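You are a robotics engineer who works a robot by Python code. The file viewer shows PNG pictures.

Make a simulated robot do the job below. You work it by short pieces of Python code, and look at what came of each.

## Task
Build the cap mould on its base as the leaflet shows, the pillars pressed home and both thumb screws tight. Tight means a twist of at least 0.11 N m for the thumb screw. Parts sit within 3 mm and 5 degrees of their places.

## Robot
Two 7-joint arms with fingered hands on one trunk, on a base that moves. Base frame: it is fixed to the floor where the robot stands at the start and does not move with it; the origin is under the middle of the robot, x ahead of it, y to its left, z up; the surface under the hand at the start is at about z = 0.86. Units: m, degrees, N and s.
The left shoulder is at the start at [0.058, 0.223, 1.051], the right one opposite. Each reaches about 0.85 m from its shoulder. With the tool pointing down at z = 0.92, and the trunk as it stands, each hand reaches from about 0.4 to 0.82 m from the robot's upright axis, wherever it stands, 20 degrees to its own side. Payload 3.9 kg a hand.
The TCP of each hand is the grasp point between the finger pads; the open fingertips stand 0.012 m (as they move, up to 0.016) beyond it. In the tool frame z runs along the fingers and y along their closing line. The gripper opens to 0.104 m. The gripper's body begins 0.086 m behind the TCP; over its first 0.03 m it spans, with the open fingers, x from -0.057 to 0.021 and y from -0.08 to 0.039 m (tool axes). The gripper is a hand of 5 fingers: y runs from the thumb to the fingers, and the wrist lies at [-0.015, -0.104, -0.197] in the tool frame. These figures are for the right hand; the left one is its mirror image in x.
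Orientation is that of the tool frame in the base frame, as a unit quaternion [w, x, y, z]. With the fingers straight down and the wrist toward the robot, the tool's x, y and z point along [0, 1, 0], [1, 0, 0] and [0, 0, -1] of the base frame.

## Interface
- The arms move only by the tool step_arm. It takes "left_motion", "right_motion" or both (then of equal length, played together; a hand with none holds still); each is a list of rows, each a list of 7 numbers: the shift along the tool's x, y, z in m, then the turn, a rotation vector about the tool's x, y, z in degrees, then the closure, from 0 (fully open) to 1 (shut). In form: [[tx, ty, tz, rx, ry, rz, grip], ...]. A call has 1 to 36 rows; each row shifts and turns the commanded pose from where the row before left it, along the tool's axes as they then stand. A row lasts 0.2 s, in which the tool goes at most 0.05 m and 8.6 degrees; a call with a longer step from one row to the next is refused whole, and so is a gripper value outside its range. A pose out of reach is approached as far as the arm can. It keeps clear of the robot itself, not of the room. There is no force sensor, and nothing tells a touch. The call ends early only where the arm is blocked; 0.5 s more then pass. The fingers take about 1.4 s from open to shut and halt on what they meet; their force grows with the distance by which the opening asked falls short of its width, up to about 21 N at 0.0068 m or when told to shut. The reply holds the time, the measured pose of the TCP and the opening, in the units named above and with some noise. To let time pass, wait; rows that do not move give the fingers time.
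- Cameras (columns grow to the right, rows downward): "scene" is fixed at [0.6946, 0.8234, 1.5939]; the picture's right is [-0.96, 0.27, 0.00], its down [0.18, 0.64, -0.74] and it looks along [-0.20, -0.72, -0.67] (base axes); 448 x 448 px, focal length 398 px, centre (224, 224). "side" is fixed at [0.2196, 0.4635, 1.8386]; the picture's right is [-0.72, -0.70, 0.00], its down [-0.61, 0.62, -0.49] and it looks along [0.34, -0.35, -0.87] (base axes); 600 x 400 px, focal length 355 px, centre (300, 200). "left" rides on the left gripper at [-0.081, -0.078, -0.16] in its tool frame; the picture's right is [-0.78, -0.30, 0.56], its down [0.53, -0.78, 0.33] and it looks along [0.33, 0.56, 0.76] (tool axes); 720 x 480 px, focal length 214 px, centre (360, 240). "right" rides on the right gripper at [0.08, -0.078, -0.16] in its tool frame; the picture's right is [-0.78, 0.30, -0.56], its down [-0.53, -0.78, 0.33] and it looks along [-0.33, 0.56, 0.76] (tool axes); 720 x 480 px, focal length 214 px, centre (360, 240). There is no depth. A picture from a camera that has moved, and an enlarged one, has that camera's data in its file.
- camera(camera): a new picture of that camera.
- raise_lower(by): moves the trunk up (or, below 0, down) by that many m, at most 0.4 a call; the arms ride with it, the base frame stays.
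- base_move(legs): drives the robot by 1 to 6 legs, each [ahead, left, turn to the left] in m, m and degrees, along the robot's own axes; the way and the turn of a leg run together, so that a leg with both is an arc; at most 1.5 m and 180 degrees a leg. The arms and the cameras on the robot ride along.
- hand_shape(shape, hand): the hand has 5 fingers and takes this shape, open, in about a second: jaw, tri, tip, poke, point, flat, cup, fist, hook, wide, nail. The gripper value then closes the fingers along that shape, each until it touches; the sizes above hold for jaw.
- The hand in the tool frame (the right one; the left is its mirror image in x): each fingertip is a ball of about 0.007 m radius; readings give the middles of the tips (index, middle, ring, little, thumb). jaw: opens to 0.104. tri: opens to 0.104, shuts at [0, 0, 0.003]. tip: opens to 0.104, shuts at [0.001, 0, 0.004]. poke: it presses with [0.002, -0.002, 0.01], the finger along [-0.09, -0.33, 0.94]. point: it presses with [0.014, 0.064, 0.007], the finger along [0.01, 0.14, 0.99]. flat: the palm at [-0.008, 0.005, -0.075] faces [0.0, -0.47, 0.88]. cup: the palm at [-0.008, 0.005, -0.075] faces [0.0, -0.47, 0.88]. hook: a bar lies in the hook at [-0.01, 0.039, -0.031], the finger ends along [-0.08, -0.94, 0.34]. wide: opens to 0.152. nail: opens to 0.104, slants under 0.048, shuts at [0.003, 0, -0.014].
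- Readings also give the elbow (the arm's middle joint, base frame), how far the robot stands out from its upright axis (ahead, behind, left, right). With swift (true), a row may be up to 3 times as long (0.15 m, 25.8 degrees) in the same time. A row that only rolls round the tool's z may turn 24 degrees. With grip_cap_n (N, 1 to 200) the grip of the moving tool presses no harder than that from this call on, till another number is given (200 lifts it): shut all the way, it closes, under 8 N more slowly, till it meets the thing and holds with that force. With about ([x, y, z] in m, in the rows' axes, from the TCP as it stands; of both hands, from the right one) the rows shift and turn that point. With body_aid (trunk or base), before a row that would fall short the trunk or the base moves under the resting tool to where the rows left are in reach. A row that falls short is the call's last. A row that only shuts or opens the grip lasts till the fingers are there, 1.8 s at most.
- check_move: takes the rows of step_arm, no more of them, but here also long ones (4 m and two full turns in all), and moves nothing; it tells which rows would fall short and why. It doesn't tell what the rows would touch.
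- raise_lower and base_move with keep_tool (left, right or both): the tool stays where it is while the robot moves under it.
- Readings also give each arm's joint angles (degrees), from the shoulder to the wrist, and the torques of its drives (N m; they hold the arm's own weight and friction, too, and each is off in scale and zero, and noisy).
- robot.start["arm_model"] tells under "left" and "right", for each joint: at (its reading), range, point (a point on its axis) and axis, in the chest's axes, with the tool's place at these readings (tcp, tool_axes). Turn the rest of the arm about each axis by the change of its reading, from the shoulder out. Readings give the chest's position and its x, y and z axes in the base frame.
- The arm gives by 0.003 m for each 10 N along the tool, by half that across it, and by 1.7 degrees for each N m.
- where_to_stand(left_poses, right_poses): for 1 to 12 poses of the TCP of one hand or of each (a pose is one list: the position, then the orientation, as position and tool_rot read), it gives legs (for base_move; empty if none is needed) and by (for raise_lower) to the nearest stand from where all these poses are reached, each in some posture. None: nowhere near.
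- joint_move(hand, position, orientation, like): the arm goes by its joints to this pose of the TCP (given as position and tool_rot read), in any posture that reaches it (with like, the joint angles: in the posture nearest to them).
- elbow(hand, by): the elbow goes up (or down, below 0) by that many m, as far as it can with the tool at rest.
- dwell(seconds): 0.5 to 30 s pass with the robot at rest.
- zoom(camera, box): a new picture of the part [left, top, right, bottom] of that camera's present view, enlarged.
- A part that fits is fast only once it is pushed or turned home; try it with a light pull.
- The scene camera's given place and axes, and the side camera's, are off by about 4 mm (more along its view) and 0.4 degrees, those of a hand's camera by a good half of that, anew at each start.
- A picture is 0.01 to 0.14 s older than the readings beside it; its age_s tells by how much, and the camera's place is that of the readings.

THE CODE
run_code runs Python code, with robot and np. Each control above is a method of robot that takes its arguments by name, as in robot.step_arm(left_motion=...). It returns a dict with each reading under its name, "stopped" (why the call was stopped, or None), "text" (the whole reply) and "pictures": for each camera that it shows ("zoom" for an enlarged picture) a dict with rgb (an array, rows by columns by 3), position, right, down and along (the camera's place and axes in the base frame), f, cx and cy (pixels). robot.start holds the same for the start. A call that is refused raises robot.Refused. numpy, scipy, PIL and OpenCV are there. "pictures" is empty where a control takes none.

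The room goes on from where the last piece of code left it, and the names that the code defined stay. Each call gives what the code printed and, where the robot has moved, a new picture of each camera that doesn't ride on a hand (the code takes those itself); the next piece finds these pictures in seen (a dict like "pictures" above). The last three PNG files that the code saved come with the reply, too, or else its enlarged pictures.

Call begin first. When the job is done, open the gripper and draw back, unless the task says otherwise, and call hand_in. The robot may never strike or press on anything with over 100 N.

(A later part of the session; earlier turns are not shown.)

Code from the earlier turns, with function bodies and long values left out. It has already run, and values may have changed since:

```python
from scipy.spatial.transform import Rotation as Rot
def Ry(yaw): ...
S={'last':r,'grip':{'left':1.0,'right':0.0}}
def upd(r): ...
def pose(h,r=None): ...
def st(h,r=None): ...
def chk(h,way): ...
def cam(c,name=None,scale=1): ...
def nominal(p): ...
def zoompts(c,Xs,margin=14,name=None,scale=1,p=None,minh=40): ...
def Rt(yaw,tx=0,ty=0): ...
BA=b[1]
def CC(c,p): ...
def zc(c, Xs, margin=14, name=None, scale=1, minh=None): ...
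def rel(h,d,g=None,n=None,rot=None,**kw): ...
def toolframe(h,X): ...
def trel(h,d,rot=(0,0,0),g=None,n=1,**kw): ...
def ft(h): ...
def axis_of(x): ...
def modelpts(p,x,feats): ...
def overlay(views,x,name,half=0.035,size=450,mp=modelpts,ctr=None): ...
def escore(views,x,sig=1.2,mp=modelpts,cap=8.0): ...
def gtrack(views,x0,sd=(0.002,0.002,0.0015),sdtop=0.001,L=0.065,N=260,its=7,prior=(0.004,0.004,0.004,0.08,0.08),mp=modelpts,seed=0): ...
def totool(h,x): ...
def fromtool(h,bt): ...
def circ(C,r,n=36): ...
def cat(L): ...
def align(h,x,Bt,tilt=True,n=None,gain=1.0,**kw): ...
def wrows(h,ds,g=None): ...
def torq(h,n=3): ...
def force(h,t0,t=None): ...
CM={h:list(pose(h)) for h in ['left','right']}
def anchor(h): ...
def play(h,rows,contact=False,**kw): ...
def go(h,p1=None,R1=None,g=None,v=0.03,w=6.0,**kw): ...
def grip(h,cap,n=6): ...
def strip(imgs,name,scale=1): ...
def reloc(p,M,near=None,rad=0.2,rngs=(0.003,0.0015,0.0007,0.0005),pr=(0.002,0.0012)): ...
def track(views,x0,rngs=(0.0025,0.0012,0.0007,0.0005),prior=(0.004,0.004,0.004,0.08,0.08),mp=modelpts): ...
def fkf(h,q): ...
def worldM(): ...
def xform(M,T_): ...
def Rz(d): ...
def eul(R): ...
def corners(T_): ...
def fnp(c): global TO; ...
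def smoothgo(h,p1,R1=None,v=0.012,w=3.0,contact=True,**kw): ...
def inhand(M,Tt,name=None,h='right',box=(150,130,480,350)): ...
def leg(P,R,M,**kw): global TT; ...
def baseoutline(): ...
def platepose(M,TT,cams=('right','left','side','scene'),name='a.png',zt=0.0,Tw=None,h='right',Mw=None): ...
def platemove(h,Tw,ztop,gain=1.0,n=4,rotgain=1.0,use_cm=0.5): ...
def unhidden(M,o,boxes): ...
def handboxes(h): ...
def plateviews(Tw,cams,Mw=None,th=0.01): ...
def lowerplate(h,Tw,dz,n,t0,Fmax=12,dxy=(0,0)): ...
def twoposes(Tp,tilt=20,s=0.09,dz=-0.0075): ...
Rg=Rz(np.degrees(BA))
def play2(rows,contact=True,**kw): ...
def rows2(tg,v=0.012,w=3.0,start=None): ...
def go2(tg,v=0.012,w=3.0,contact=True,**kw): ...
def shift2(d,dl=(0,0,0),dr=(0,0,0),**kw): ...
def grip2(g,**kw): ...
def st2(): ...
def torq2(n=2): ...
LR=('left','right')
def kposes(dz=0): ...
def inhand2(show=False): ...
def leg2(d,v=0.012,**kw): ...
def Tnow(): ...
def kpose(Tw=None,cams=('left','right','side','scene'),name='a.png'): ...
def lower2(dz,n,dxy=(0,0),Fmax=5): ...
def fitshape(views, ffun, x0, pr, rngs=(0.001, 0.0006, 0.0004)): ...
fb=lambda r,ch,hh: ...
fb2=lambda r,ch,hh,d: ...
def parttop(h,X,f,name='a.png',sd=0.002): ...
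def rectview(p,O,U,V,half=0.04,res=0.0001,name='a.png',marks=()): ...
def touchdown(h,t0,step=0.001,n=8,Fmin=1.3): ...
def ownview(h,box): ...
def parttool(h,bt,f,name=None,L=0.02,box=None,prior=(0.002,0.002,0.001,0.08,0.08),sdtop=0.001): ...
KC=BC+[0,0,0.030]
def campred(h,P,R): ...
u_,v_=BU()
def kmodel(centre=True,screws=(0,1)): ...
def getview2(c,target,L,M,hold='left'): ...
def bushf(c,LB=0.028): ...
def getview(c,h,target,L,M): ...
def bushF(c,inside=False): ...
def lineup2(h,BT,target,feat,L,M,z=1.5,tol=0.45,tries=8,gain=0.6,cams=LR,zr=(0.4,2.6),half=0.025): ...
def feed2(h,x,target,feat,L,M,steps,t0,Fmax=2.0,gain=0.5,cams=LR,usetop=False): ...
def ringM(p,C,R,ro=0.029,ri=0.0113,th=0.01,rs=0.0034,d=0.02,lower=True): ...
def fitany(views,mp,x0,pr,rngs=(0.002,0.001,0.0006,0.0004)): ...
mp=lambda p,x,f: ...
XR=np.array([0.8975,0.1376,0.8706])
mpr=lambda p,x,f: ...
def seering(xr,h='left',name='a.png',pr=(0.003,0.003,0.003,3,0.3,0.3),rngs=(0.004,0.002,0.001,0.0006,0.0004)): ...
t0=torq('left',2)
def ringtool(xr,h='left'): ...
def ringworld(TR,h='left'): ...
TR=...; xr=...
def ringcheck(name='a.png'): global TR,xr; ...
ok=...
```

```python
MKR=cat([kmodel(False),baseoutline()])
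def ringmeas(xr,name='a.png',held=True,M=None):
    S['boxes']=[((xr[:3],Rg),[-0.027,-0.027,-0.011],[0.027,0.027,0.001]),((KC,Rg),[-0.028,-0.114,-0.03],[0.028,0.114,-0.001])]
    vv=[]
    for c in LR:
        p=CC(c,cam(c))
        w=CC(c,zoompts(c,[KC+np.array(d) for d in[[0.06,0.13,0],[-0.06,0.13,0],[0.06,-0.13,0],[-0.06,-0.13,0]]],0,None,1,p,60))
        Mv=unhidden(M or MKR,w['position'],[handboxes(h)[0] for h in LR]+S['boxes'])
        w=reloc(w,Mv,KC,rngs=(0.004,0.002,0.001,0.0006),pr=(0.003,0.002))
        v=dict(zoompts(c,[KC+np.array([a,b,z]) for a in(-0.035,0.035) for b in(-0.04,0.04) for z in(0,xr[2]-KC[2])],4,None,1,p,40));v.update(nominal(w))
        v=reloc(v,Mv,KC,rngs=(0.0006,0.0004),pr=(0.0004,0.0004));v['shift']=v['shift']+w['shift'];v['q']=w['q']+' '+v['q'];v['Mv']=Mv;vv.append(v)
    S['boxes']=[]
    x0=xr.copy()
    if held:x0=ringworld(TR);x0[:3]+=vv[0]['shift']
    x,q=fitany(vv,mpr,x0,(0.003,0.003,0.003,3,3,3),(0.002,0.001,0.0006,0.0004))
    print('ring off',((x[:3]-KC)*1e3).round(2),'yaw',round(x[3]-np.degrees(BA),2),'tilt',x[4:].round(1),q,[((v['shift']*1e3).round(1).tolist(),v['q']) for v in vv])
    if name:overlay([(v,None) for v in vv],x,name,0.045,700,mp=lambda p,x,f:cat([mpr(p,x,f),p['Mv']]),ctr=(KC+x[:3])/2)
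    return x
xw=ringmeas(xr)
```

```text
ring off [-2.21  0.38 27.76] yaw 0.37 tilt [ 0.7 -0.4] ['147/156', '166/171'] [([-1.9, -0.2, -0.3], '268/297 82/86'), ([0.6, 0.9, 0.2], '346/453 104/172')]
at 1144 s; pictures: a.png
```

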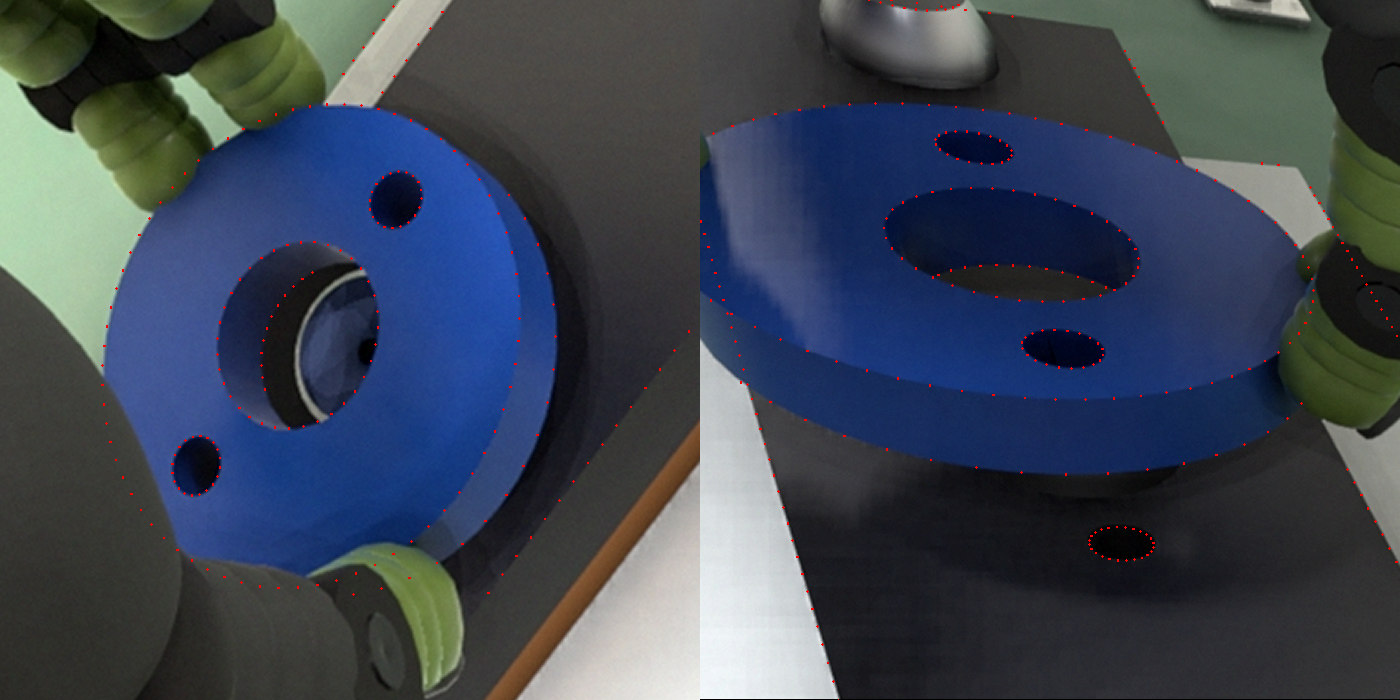

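```python
def ringmove(x,ztop,gain=0.75,rg=0.7,maxdz=0.003,h='left'):
    d=np.array([*(-gain*(x[:2]-KC[:2])),np.clip(KC[2]+ztop-x[2],-maxdz,maxdz)])
    rv=-rg*np.array([x[4],x[5],x[3]-np.degrees(BA)]);rv[np.abs(rv)<0.15]=0
    p,R=pose(h);n=max(1,int(np.ceil(np.linalg.norm(d)/0.0015)))
    play(h,[[*(R.T@d/n),*(R.T@rv/n),S['grip'][h]]]*n,contact=True)
    x=x.copy();x[:3]+=d;return x
for i in range(7):
    xw=ringmove(xw,0.0215);xw=ringmeas(xw)
    if np.linalg.norm(xw[:2]-KC[:2])<0.0004 and xw[2]-KC[2]<0.0223 and abs(xw[3]-np.degrees(BA))<0.4:break
ringcheck(None)
```

```text
ring off [-1.03  0.4  25.05] yaw 0.42 tilt [-0.3  0.6] ['152/158', '167/172'] [([-1.6, 0.5, 1.4], '266/300 81/85'), ([0.6, 0.8, 0.1], '339/423 93/147')]
ring off [-0.09 -0.41 21.63] yaw -0.11 tilt [-0.4  0.2] ['148/158', '168/173'] [([-0.7, 0.1, 1.1], '254/296 73/81'), ([0.5, 0.8, 0.1], '329/418 84/142')]
ring off [-0.05 -0.5  21.54] yaw -0.04 tilt [-0.4  0.2] ['147/154', '170/173'] [([-0.7, 0.1, 1.1], '254/296 74/81'), ([0.5, 0.8, 0.1], '332/417 87/141')]
ring off [ 0.14  0.41 21.22] yaw -0.03 tilt [0.1 0.1] ['144/156', '169/171'] [([-1.6, 1.0, 0.3], '256/297 76/79'), ([0.6, 0.8, 0.1], '331/418 87/142')]
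ring off [ 0.21  0.49 21.16] yaw -0.02 tilt [0.1 0.2] ['149/157', '169/174'] [([-1.6, 1.2, 0.2], '262/297 77/79'), ([0.5, 0.8, 0.1], '328/418 95/142')]
ring off [ 0.1  -0.06 22.1 ] yaw -0.06 tilt [0.1 0.1] ['142/155', '168/172'] [([-2.7, 0.1, -0.1], '255/295 80/82'), ([0.5, 0.8, 0.1], '337/421 93/144')]
ring [ 0.5711 -0.0264  0.9475  4.0176  0.0754  0.5245] ['147/157'] tool [-0.4  2.5  2.7]
gap 0.0519 [[-8.5, 33.5, 4.1], [8.8, 33.8, 3.9], [-0.6, -32.4, 2.7]] t 1147.3
   axis in tool [-0.008  0.024 -1.   ]
at 1147 s; pictures: scene, side, a.png
```

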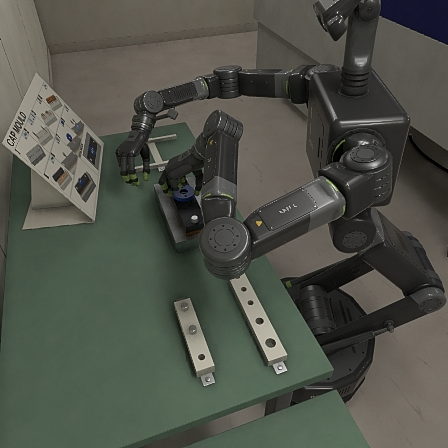

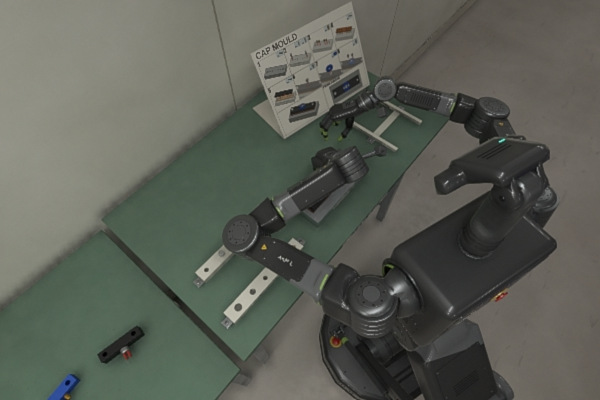

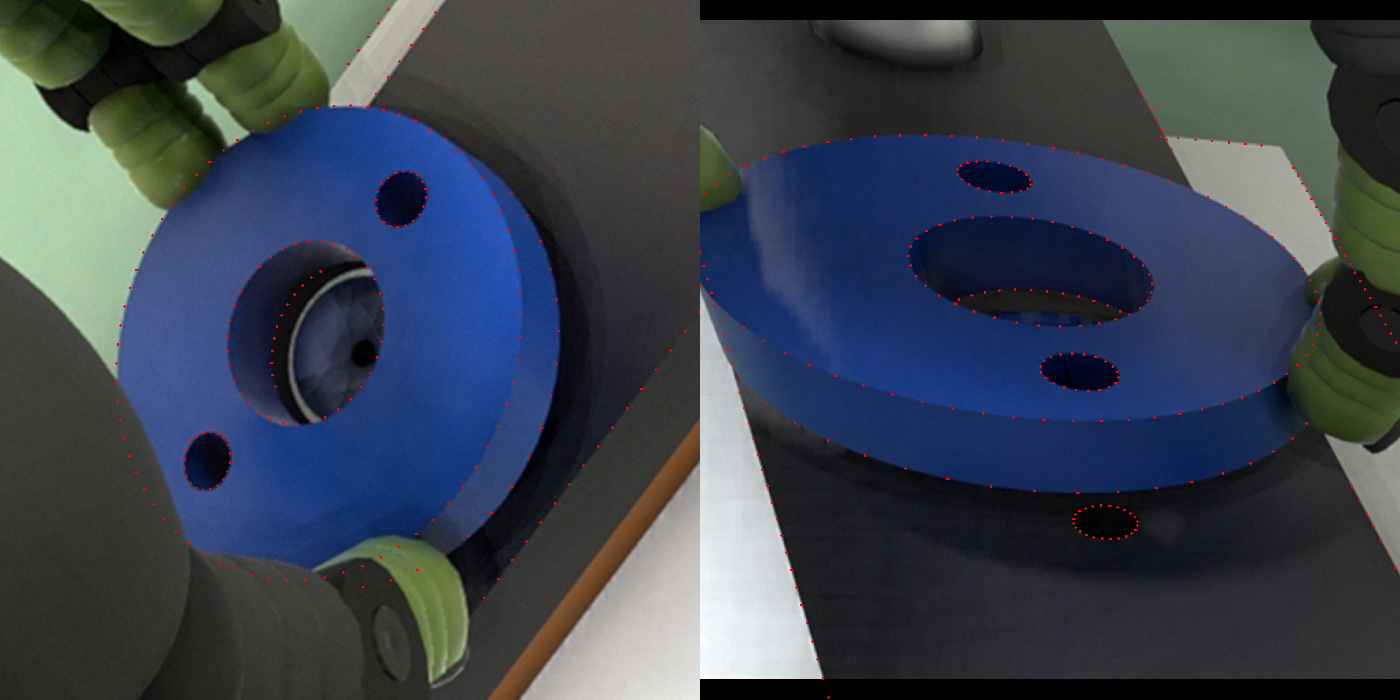

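```python
t0=np.array(S['last']['left_joint torques'])
for i in range(9):
    xw=ringmove(xw,0.0088,gain=0.5,rg=0.5,maxdz=0.0018);F=force('left',t0,torq('left',1));xw=ringmeas(xw);print('   F',F.round(1),S['last']['left_finger_gap'])
    if F[2]<-1.8 or xw[2]-KC[2]<0.0103:break
```

```text
ring off [-0.07 -0.63 20.59] yaw -0.02 tilt [0.1 0.1] ['146/155', '169/173'] [([-2.8, -0.1, 0.0], '263/297 78/81'), ([0.6, 0.8, 0.1], '325/416 82/139')]
   F [-0.8  0.8  1.1] 0.0519
ring off [-0.66  0.4  18.18] yaw 0.03 tilt [-0.   0.1] ['138/158', '160/168'] [([-1.3, 0.6, -0.4], '255/294 74/77'), ([0.6, 0.9, 0.2], '321/396 71/119')]
   F [-0.7  0.9  0.7] 0.0519
ring off [ 0.22 -0.13 16.83] yaw 0.01 tilt [0.1 0.2] ['140/156', '165/172'] [([-2.1, 1.5, -0.1], '257/296 76/78'), ([0.5, 1.0, 0.2], '315/389 65/106')]
   F [-1.   0.9  1.5] 0.0519
ring off [ 0.15 -0.51 15.71] yaw 0.04 tilt [0.1 0. ] ['127/157', '162/167'] [([-2.0, 0.5, -0.2], '260/298 73/76'), ([0.5, 1.0, 0.2], '321/383 58/99')]
   F [-0.9  0.6  1.3] 0.0519
ring off [-0.73 -0.01 13.33] yaw -0.04 tilt [0.1 0.1] ['97/157', '160/169'] [([-2.5, 0.3, 0.2], '250/293 71/75'), ([0.5, 1.0, 0.3], '303/365 42/83')]
   F [-1.1  0.8  1.5] 0.0519
ring off [-0.62  0.55 12.07] yaw 0.21 tilt [-0.1  0.4] ['122/150', '141/167'] [([-2.8, 0.9, 1.8], '247/288 69/75'), ([0.5, 1.0, 0.4], '298/361 40/77')]
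   F [-0.9  1.   1.2] 0.0519
ring off [ 0.07  0.22 10.78] yaw -0.46 tilt [-0.   0.2] ['122/153', '117/163'] [([-1.8, 0.2, 1.1], '258/298 70/75'), ([0.6, 1.0, 0.5], '296/353 40/73')]
   F [-1.4  1.2 -0.3] 0.0522
ring off [1.14 0.52 8.07] yaw -0.76 tilt [-3.2  1. ] ['78/139', '33/68'] [([-2.3, 0.7, -0.2], '273/294 70/71'), ([0.5, 1.0, 0.4], '296/345 34/70')]
   F [-0.3  0.3 -4.1] 0.0524
at 1156 s; pictures: scene, side, a.png
```

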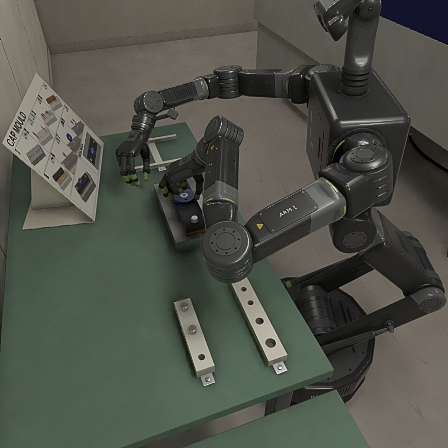

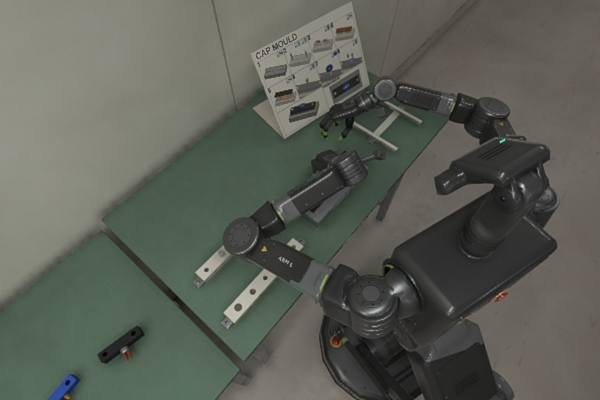

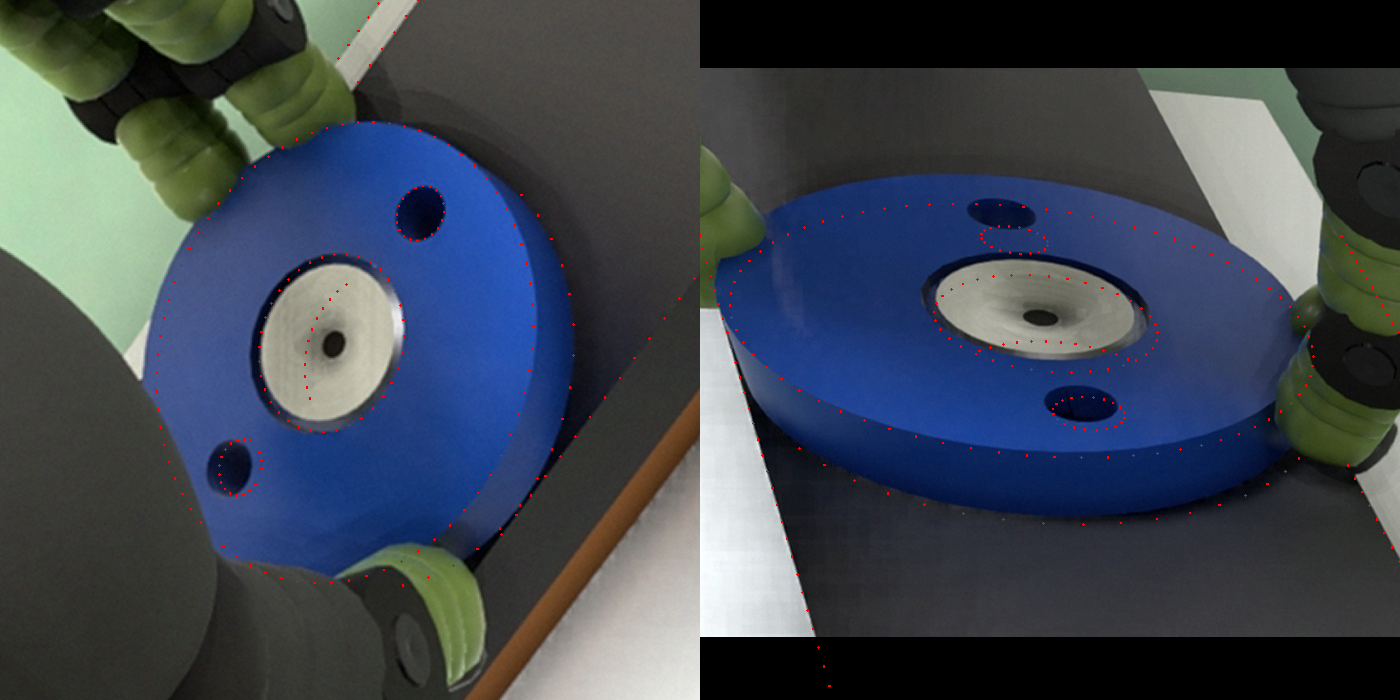

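```python
mpr_held=mpr
def mpr(p,x,f):
    R=Rot.from_rotvec(np.radians([x[4],x[5],0])).as_matrix()@Rz(x[3]);a=R[:,2]
    return cat([ringM(p,x[:3],R,0.029,0.01125,0.01,0.0035,lower=False),modelpts(p,np.array([*x[:3],a[0]/a[2],a[1]/a[2]]),[('arc',-0.01,0.029,-60,60)])])
xs=np.array([*(KC+[0,0,0.01]),np.degrees(BA),0,0])
xw=ringmeas(xs,held=False)
trel('left',[0,0,0],g=0.33,contact=True);smoothgo('left',CM['left'][0]+[0,0,0.04],v=0.01);anchor('left')
xw=ringmeas(xs,held=False)
```

```text
ring off [ 0.21  0.42 10.66] yaw -0.42 tilt [0.1 0.1] ['110/146', '138/163'] [([-2.3, 0.7, -0.2], '273/294 69/73'), ([0.5, 1.0, 0.4], '296/345 38/70')]
ring off [ 0.11  0.64 10.38] yaw -0.21 tilt [0.1 0.2] ['163/165', '156/164'] [([-1.2, 1.4, 0.3], '280/311 77/86'), ([0.6, 1.0, 0.2], '357/465 93/105')]
at 1159 s; pictures: scene, side, a.png
```

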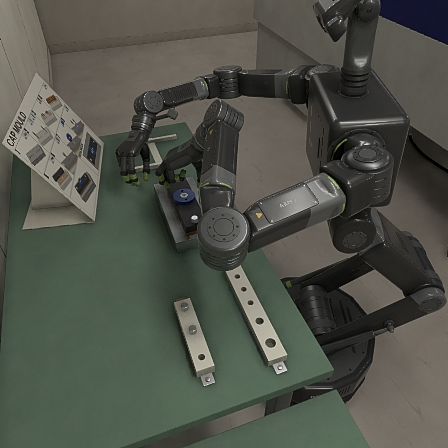

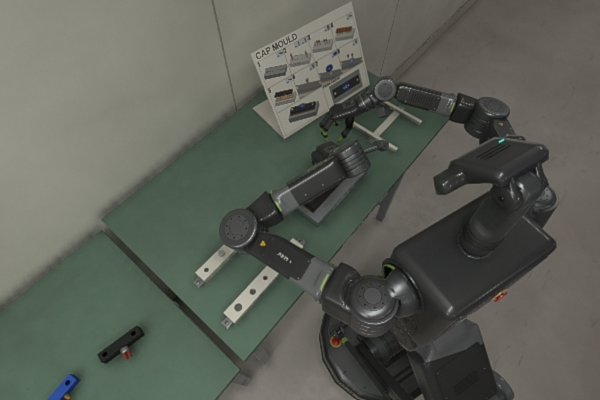

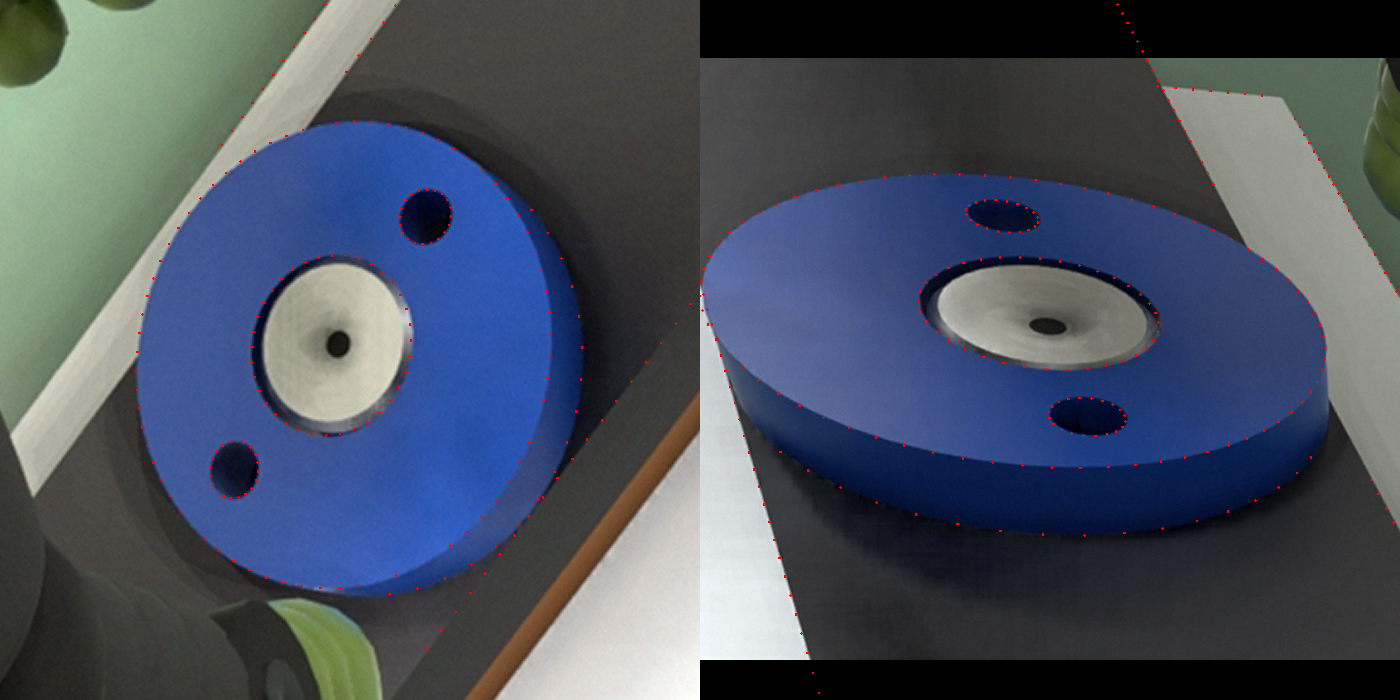

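```python
go('left',[0.64,0.08,1.0],-10,v=0.02);go('right',[0.67,-0.18,0.98],35,v=0.015);go('right',[0.55,-0.36,1.0],0,v=0.025)
upd(robot.raise_lower(by=0.09,keep_tool='both'))
upd(robot.base_move(legs=[[0,0,15.2],[-0.022,0,0]]));anchor('left');anchor('right');print(S['last']['robot x, y, heading']);st2()
XS=[np.array([0.6368,0.2971,0.8962]),np.array([0.6326,0.3575,0.8962])]
go('left',XS[0]+[0,0,0.08],-25,g=0.72,v=0.025);go('left',XS[0]+[0,0,0.025],-25,v=0.012)
FS=[('arc',0,0.0069,-100,100),('arc',-0.001,0.0079,-80,80),('arc',-0.001,0.0078,120,240),('arc',-0.014,0.008,-70,70),('sil',-0.013,-0.002,0.008)]
c=parttop('left',XS[0],FS);st('left')
```

```text
[0.1189, 0.0409, 0.3]
left [0.5895 0.2079 1.0022] lag [0. 0. 0.] [0. 0. 0.] gap 0.0704 q [74, 46, -72, 119, 47, -90, 72]
right [ 0.6184 -0.2381  1.0006] lag [0. 0. 0.] [0. 0. 0.] gap 0.0306 q [96, 66, -98, 109, 70, -54, 36]
chest [0.0936, 0.0381, 1.2129] t 1170.8
top [0.6382 0.2993 0.8962] ['90/109'] tool [ 1.2  1.5 24. ]
left p [0.6364 0.2988 0.9202] yaw -24.9 z [-0.004  0.002 -1.   ] gap 0.0292 q [66.2, 58.8, -73.7, 100.1, 65.5, -51.8, 19.0] t 1174.5
at 1175 s; pictures: scene, side, a.png
```

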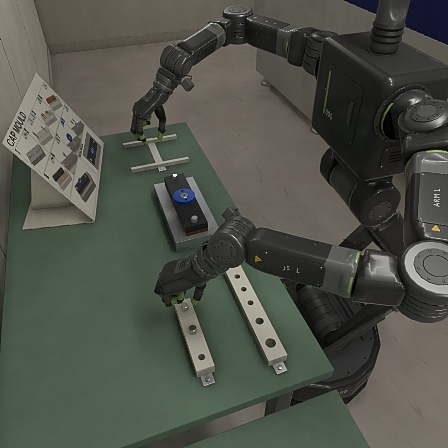

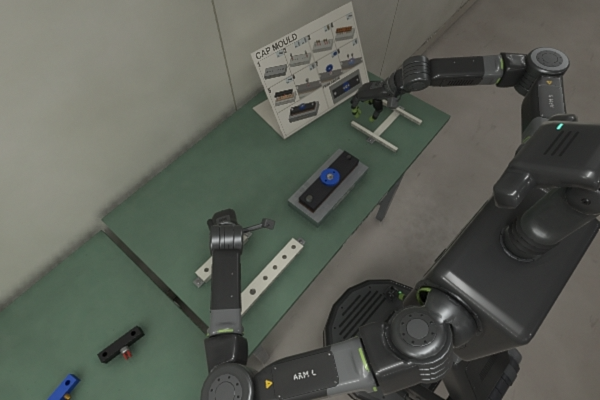

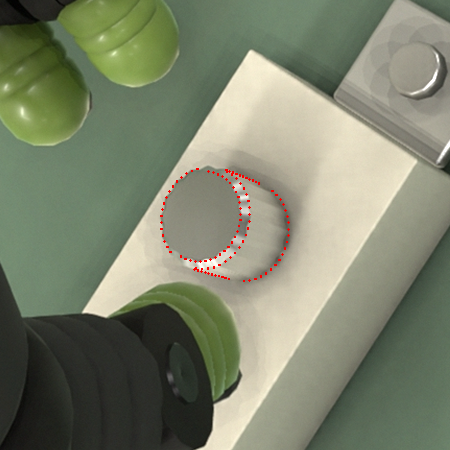

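```python
def parttop2(h,X,f,name='a.png',sd=0.001,box=None):
    X=np.array(X,float);v=ownview(h,box or ([320,225,425,295] if h=='left' else [295,225,400,295]))
    mp=lambda p,x,f:modelpts(p,np.array([x[0],x[1],X[2],0,0]),f)
    g=np.arange(-2.5*sd,2.51*sd,0.0004);best=max((escore([(v,f)],np.array([X[0]+a,X[1]+b,X[2],0,0]),1.5,mp),a,b) for a in g for b in g)
    x,q=track([(v,f)],np.array([X[0]+best[1],X[1]+best[2],X[2],0,0]),rngs=(0.0005,0.0004),mp=mp);x[2]=X[2]
    if name:overlay([(v,f)],x,name,0.03,450,mp=mp)
    print('top',x[:3],q,'tool',(toolframe(h,x[:3])*1e3).round(1));return x[:3].copy()
def centre4(h,fn,c,want,tol=0.0006,n=6,tolz=0.0009):
    for i in range(n):
        c=fn(c);e=toolframe(h,c)-np.array(want)
        if np.linalg.norm(e[:2])<tol and abs(e[2])<tolz:return c,True
        if i==n-1:break
        d=pose(h)[1]@e*0.7;k=max(1,int(np.ceil(np.linalg.norm(d)/0.002)));play(h,wrows(h,[d/k]*k),contact=True)
    return c,False
def pickscrew(c):
    c=np.array([c[0],c[1],0.8975]);want=np.array([0.0003,0.0010,0.0008])
    go('left',c-Ry(-25)@want+[0,0,0.002],-25,v=0.006)
    c,ok=centre4('left',lambda c:parttop2('left',c,FS,sd=0.0015),c,want);print(ok)
    t0=torq('left',2);touchdown('left',t0,n=6);rel('left',[0,0,0.002],n=2,contact=True)
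    c=parttop2('left',c,FS);return c,t0
c,t0=pickscrew(c)
```

```text
top [0.6397 0.2996 0.8975] ['96/109'] tool [-1.2  2.2  3.4]
top [0.6381 0.2985 0.8975] ['92/109'] tool [-1.   2.1  1.5]
top [0.6387 0.2991 0.8975] ['87/109'] tool [0.1 0.6 0.8]
True
[0.637  0.2987 0.8977] lag [-1.1  1.1  0.6] [-0. -0. -0.]
[0.638  0.2994 0.8956] lag [-0.1  1.8 -0.5] [-0.1 -0.   0. ]
[0.6374 0.2982 0.8968] lag [-0.7  0.6  1.7] [-0.7 -0.2 -2.7]
top [0.6382 0.2988 0.8975] ['87/109'] tool [ 0.5  1.3 -0.2]
at 1185 s; pictures: scene, side, a.png
```

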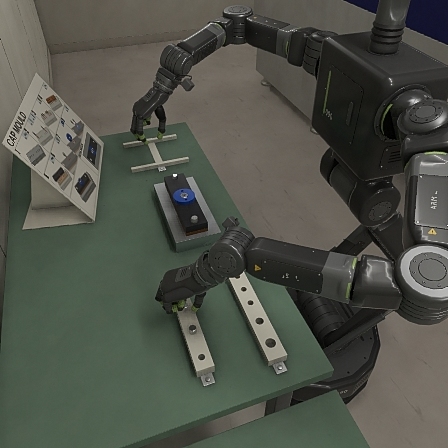

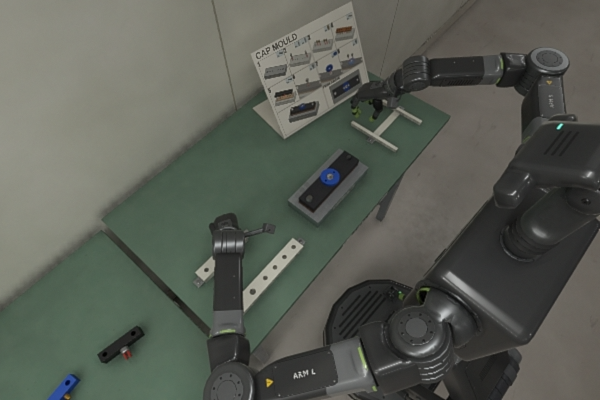

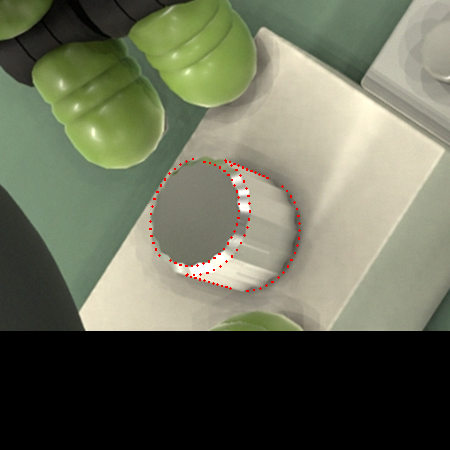

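```python
BS=[325,235,430,305]
FSh=[('arc',0,0.0069,-30,100),('arc',-0.001,0.0079,-30,75),('arc',-0.001,0.0078,110,250),('arc',-0.014,0.008,-30,70),('sil',-0.013,-0.002,0.008,(1,))]
def liftscrew(c,t0):
    grip('left',4);bt=(toolframe('left',c),np.array([0,0,-1.0]))
    bt,v0=parttool('left',bt,FSh,'b.png',box=BS,L=-0.014);bt0=bt
    for i in range(5):
        smoothgo('left',CM['left'][0]+[0,0,0.0045],v=0.004);F=force('left',t0,torq('left',1));print(pose('left')[0],F.round(1))
        bt,v1=parttool('left',bt,FSh,'b.png',box=BS,L=-0.014);ft('left')
        if np.linalg.norm(bt[0]-bt0[0])>0.0025:break
    strip([v0,v1],'a.png');return bt
bt=liftscrew(c,t0)
```

```text
gaps [0.0087, 0.0095, 0.0095]
gap 0.0095 [[-9.5, 11.8, 3.9], [9.4, 10.6, 3.8], [-0.1, -13.0, 3.1]] t 1188.1
in tool [ 0.4   3.   -0.19] axis [ 0.019  0.091 -0.996] ['65/78'] px [251.6 276.6] gap 0.0095 t 1188.1
[0.6379 0.298  0.9012] [ 1.3 -0.4  0.4]
in tool [0.08 2.77 0.39] axis [ 0.01   0.079 -0.997] ['66/78'] px [256.6 277.9] gap 0.0094 t 1189.5
gap 0.0094 [[-9.5, 11.8, 3.9], [8.0, 9.1, 2.8], [-1.9, -12.3, 3.2]] t 1189.5
[0.6383 0.3002 0.9055] [0.1 0.1 0.2]
in tool [0.32 2.81 0.2 ] axis [ 0.029  0.084 -0.996] ['66/78'] px [254.1 278.2] gap 0.0096 t 1191.0
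gap 0.0096 [[-9.5, 11.8, 3.9], [7.5, 10.1, 4.3], [0.5, -13.6, 2.6]] t 1191.0
[0.6369 0.3002 0.9117] [0.1 0.2 0.2]
in tool [0.44 2.85 0.37] axis [ 0.039  0.056 -0.998] ['62/78'] px [254.1 278.7] gap 0.0074 t 1192.6
gap 0.0074 [[-9.5, 11.8, 3.9], [8.6, 7.9, 3.8], [0.5, -13.6, 2.6]] t 1192.6
[0.638  0.2977 0.9147] [ 0.4 -0.3 -0.5]
in tool [0.29 2.66 0.24] axis [ 0.038  0.033 -0.999] ['64/78'] px [254.9 279.2] gap 0.0072 t 1194.0
gap 0.0072 [[-9.5, 11.8, 3.9], [8.6, 7.9, 3.8], [0.5, -13.6, 2.6]] t 1194.0
[0.6369 0.299  0.9194] [ 0.4 -0.1 -0.2]
in tool [0.19 2.52 0.02] axis [ 0.04   0.032 -0.999] ['65/78'] px [254.9 279.5] gap 0.0072 t 1195.3
gap 0.0072 [[-9.5, 11.8, 3.9], [8.6, 7.9, 3.8], [0.5, -13.6, 2.6]] t 1195.3
at 1195 s; pictures: scene, side, b.png, a.png
```

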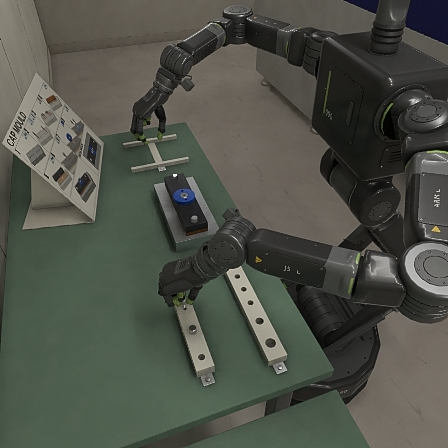

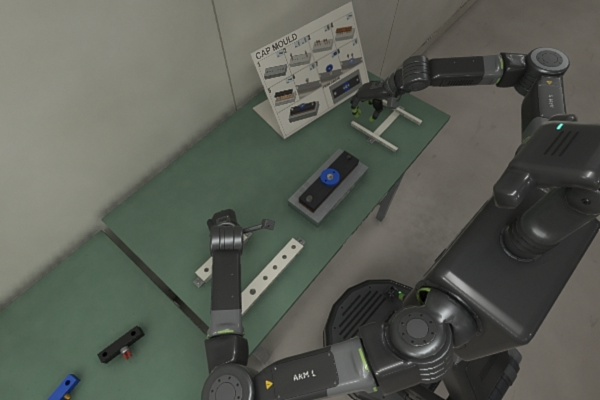

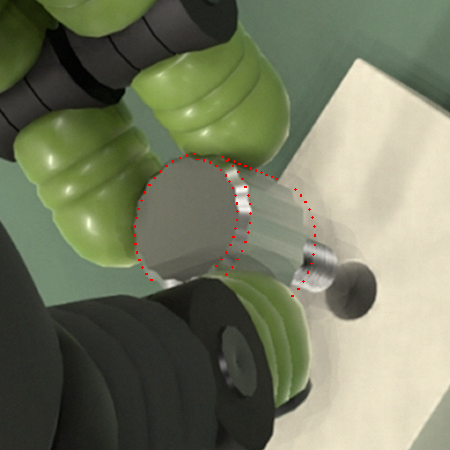

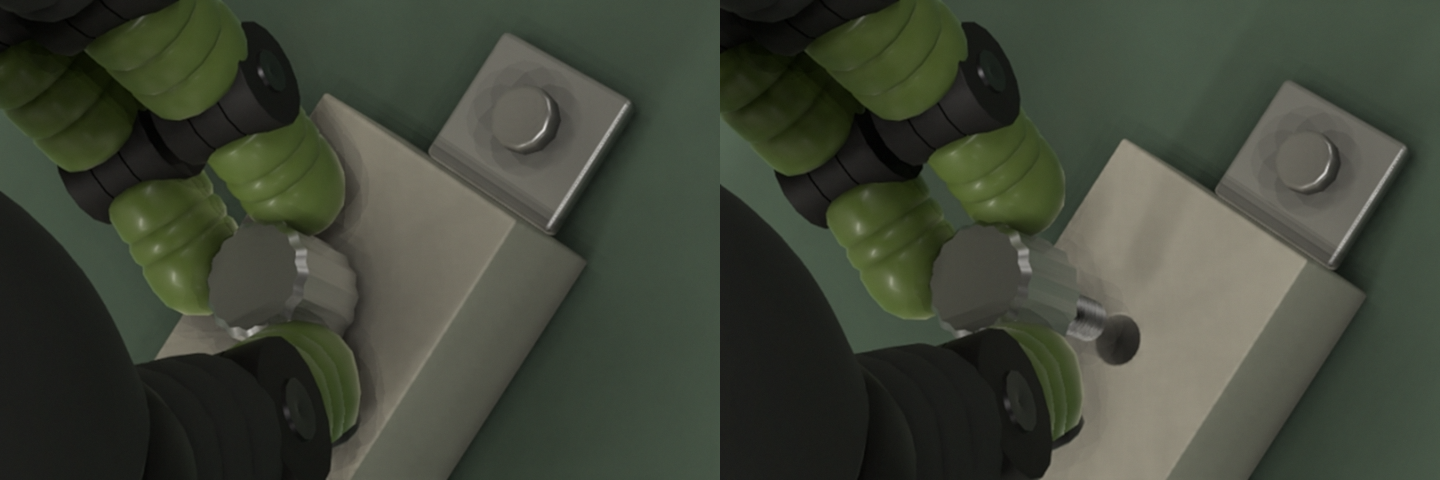

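```python
RC=KC+[0,0,0.010];RH=[RC+0.02*u_,RC-0.02*u_]
def ringworldM(holes=(0,1)):
    return cat([circ(RC,0.029,72),circ(RC,0.01125,36),circ(RC-[0,0,0.002],0.0017,12)]+[circ(RH[i],0.0035,24) for i in holes])
def getview(c,h,target,L,M):
    if c in LR:
        p=CC(c,cam(c))
        w=CC(c,zoompts(c,[KC+np.array(d) for d in[[0.06,0.13,0],[-0.06,0.13,0],[0.06,-0.13,0],[-0.06,-0.13,0]]],0,None,1,p,60))
        bx=[handboxes(k)[0] for k in LR]+[((RC,Rg),[-0.024,-0.024,-0.011],[0.024,0.024,-0.0005]),((KC,Rg),[-0.028,-0.114,-0.03],[0.028,0.114,-0.001])]
        Mw=unhidden(cat([kmodel(False,()),baseoutline()]),w['position'],bx)
        Mv=unhidden(M,w['position'],[handboxes(k)[0] for k in LR]+S.get('boxes',[]))
        w=reloc(w,cat([Mw,Mv]),KC,rngs=(0.004,0.002,0.001,0.0006),pr=(0.003,0.002))
        v=zoompts(c,[target+[0,0,L+0.005]]+[RC+np.array([a,b,0]) for a in(-0.025,0.025) for b in(-0.025,0.025)],2,None,1,p,40)
        v=dict(v);v.update(nominal(w));v=reloc(v,Mv,target,rngs=(0.0008,0.0005,0.0004),pr=(0.0006,0.0004));v['shift']=v['shift']+w['shift'];v['q']=w['q']+' '+v['q'];v['Mv']=Mv
        return v
    v=zc(c,[target+[0,0,L+0.01],RC+[0.03,0.03,0],RC-[0.03,0.03,0]],margin=6)
    v=reloc(v,M,target,rngs=(0.001,0.0005),pr=(0.0004,0.0003));v['Mv']=M;return v
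go('right',[0.66,-0.22,0.98],40,v=0.03);go('right',[0.675,-0.15,0.915],Rt(45,20,0),v=0.02)
anchor('left');smoothgo('left',CM['left'][0]+[-0.01,-0.02,0.062],v=0.015,contact=False);bt,v1=parttool('left',bt,FSh,None,box=BS,L=-0.014)
R1=Ry(-20);P1=RH[0]+[0.002,0,0.038]-R1@bt[0]
smoothgo('left',[P1[0],P1[1],0.982],R1,v=0.02,contact=False);smoothgo('left',P1,R1,v=0.008,contact=False);bt,v1=parttool('left',bt,FSh,None,box=BS,L=-0.014);st2()
MRW=ringworldM()
vv=[getview(c,'left',RH[0],0.04,MRW) for c in LR];print([(v['shift'],v['q']) for v in vv])
x=fromtool('left',bt);x[:3]+=vv[0]['shift'];print(x[:3]-RH[0])
def scrT(c,LS=0.029):
    f=[('arc',-LS+0.0006,0.003,-70,70),('arc',-0.014,0.008,-30,60)]
    if c=='left':return FSh+f[:1]
    return f+[('sil',-LS+0.001,-0.02,0.003),('arc',0,0.0069,-40,40),('arc',-0.001,0.0079,-30,40)]
overlay([(v,scrT(c)) for v,c in zip(vv,LR)],x,'a.png',0.03,700,mp=lambda p,x,f:cat([modelpts(p,x,f),p['Mv']]),ctr=RH[0]+[0,0,0.015])
```

```text
in tool [0.39 2.48 0.15] axis [ 0.012  0.034 -0.999] ['61/78'] px [254.3 280.7] gap 0.0074 t 1200.1
in tool [0.46 3.01 0.  ] axis [-0.014  0.063 -0.998] ['66/78'] px [252.  277.1] gap 0.0085 t 1206.4
left [ 0.5673 -0.0056  0.9736] lag [-0.1  0.5 -0.3] [0.2 0.1 0.1] gap 0.0085 q [74, 17, -79, 107, 43, -85, 66]
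right [ 0.6755 -0.1516  0.9145] lag [ 0.4 -1.6 -0.3] [ 0.  -0.  -0.2] gap 0.0306 q [72, 51, -85, 80, 120, -35, -34]
chest [0.0951, 0.0377, 1.2102] t 1206.4
[(array([-0.001 , -0.0005,  0.0008]), '325/479 143/155'), (array([-0.0007,  0.0005, -0.0004]), '400/658 156/157')]
[0.0013 0.     0.0386]
at 1206 s; pictures: scene, side, a.png
```

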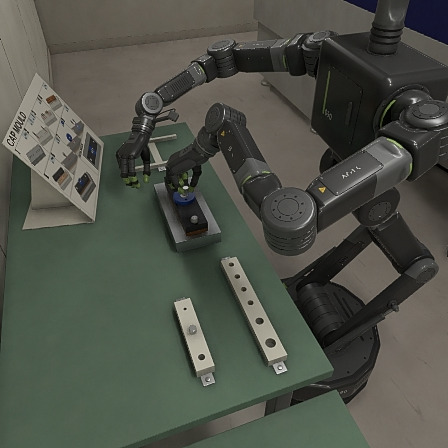

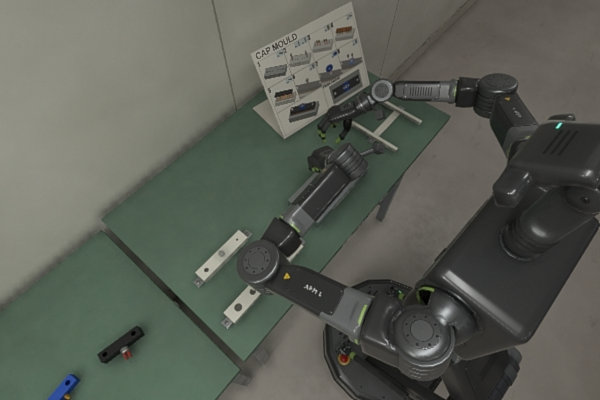

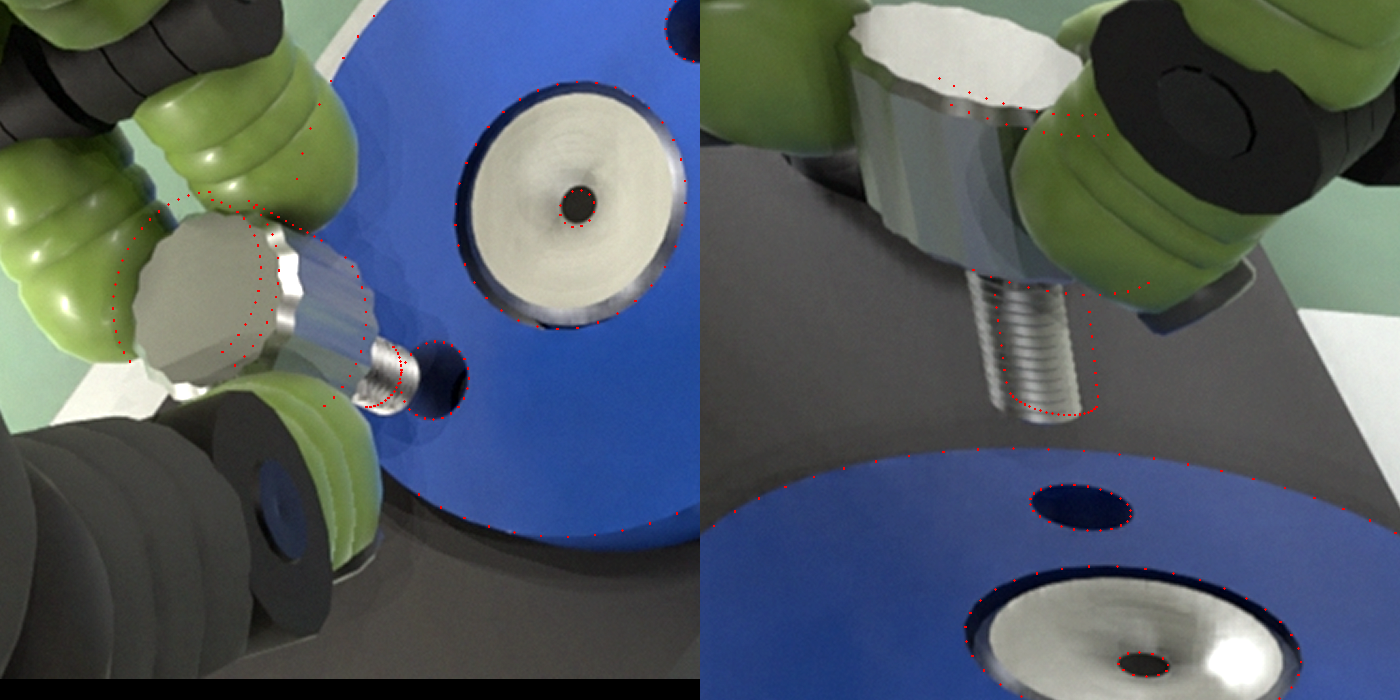

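```python
def scrT(c,LS):
    f=[('arc',-LS+0.0006,0.003,-70,70),('arc',-0.014,0.008,-30,60)]
    if c=='left':return FSh+f[:1]
    return [('arc',-LS+0.0006,0.003,-70,70),('arc',-0.014,0.008,-70,10),('sil',-LS+0.001,-0.02,0.003),('arc',0,0.0069,-70,15),('arc',0,0.0069,150,240),('sil',-0.012,-0.002,0.008,(-1,))]
x0=x.copy();x0[:3]+=[-0.0018,0,0];x0[3:]=0
for LS in(0.028,0.029,0.030,0.031):
    views=[(v,scrT(c,LS)) for v,c in zip(vv,LR)]
    x1,q=gtrack(views,x0,sd=(0.001,0.001,0.001),sdtop=0.001,L=-0.028,N=150);print(LS,((x1[:3]-RH[0])*1e3).round(2),np.degrees(x1[3:]).round(1),q,round(escore(views,x1),1),'foot',((x1[:3]-LS*axis_of(x1)-RH[0])*1e3).round(2))
    if LS==0.030:overlay(views,x1,'a.png',0.025,700,ctr=RH[0]+[0,0,0.022])
```

```text
0.028 [-0.95 -0.1  38.34] [ 1.6 -0.4] ['63/98', '46/77'] 83.9 foot [-1.71  0.1  10.35]
0.029 [-0.92 -0.08 38.29] [ 1.5 -0.8] ['74/98', '54/81'] 107.0 foot [-1.69  0.34  9.3 ]
0.03 [-1.   -0.29 38.72] [ 1.1 -2.1] ['72/98', '70/81'] 112.7 foot [-1.57  0.82  8.74]
0.031 [-0.98 -0.25 38.67] [ 1.  -2.5] ['63/98', '53/83'] 92.7 foot [-1.54  1.12  7.71]
at 1206 s; pictures: a.png
```

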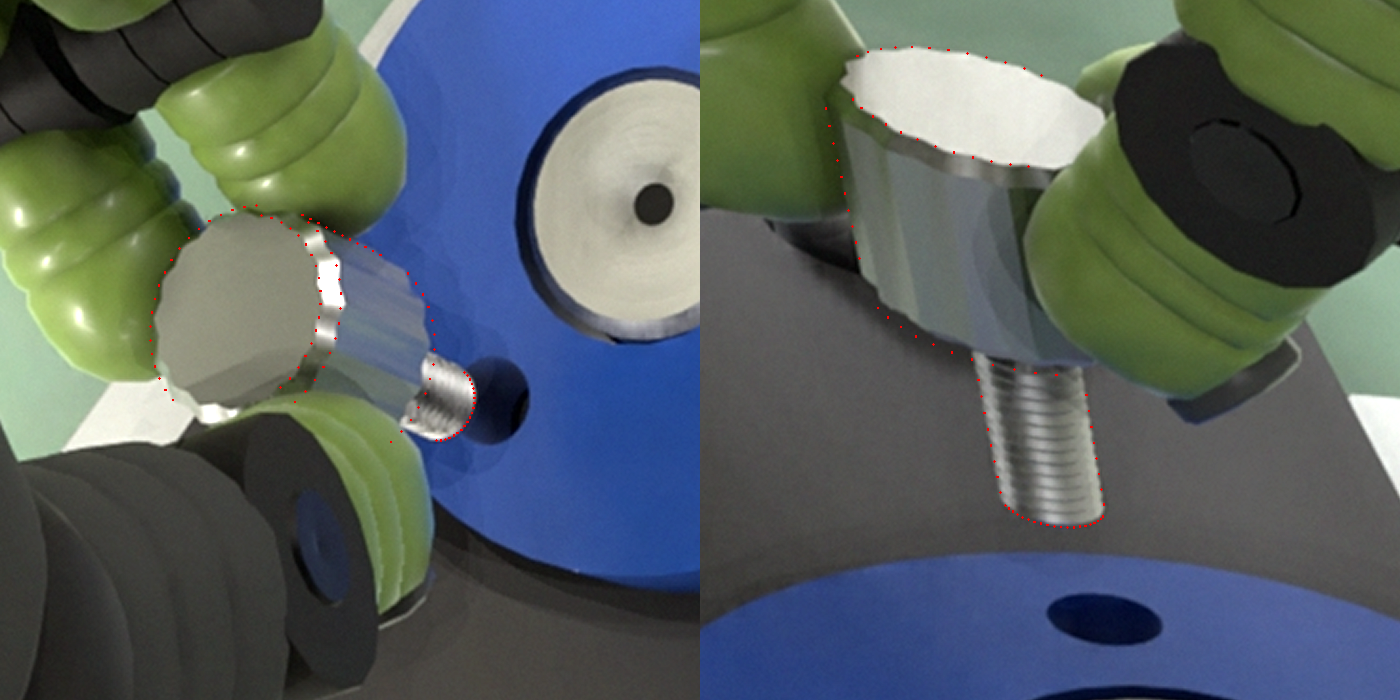

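```python
def scrF(c,inside=False):
    tip=[] if inside else [('arc',0.0006,0.003,-70,70)]
    if c=='left':return tip+[('arc',0.03,0.0068,-30,100),('arc',0.029,0.0077,-30,75),('arc',0.029,0.0077,110,250),('arc',0.016,0.0077,-30,70),('sil',0.017,0.028,0.0077,(1,))]
    return tip+([] if inside else [('sil',0.001,0.010,0.003)])+[('arc',0.016,0.0077,-70,10),('arc',0.03,0.0068,-70,15),('arc',0.029,0.0077,-70,10),('arc',0.03,0.0068,150,240),('sil',0.018,0.028,0.0077,(-1,))]
xf=np.array([*(RH[0]+np.array([-1.57,0.82,8.74])*1e-3),np.radians(1.1),np.radians(-2.1)]);BT=totool('left',xf)
xa=xf.copy();xa[3:]*=0.8;align('left',xa,RH[0]+[0,0,0.004],contact=True)
x,BT,ok=lineup2('left',BT,RH[0],scrF,0.03,MRW,z=1.5,tol=0.4);print(ok)
overlay(S['views'],x,'a.png',0.025,700,ctr=RH[0]+[0,0,0.016])
```

```text
off [-0.06  0.15  3.74] tilt [-0.1 -0.6] ['81/98', '65/94'] [[-1.2, -1.1, -0.3], [-0.8, 0.5, -0.4]] ['333/465 134/146', '406/658 158/158'] in tool [-0.4 -0.  28.5]
   cmd [ 0.04 -0.09 -1.35] lag [-1.3  0.1  0.3]
off [ 0.18 -0.62  2.56] tilt [-0.2 -0.5] ['79/98', '77/94'] [[-0.9, -1.2, 0.6], [-0.7, 0.5, -0.4]] ['334/466 131/146', '405/658 154/158'] in tool [-0.3  0.4 29.8]
   cmd [-0.11  0.37 -0.64] lag [ 0.3 -0.2 -1.2]
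off [ 0.51 -0.46  1.39] tilt [-0.1 -0.5] ['83/98', '79/94'] [[-2.3, -0.3, 0.9], [-0.8, 0.6, -0.5]] ['317/465 128/145', '418/658 153/157'] in tool [-0.6 -0.7 28.7]
   cmd [-0.3   0.28  0.07] lag [ 0.1  0.  -1.5]
off [ 0.01 -0.05  1.27] tilt [-0.1 -0.6] ['84/98', '78/94'] [[-2.2, -0.3, 0.9], [-0.7, 0.5, -0.4]] ['324/466 131/146', '405/658 156/159'] in tool [-0.7 -0.6 28.6]
True
at 1208 s; pictures: scene, side, a.png
```

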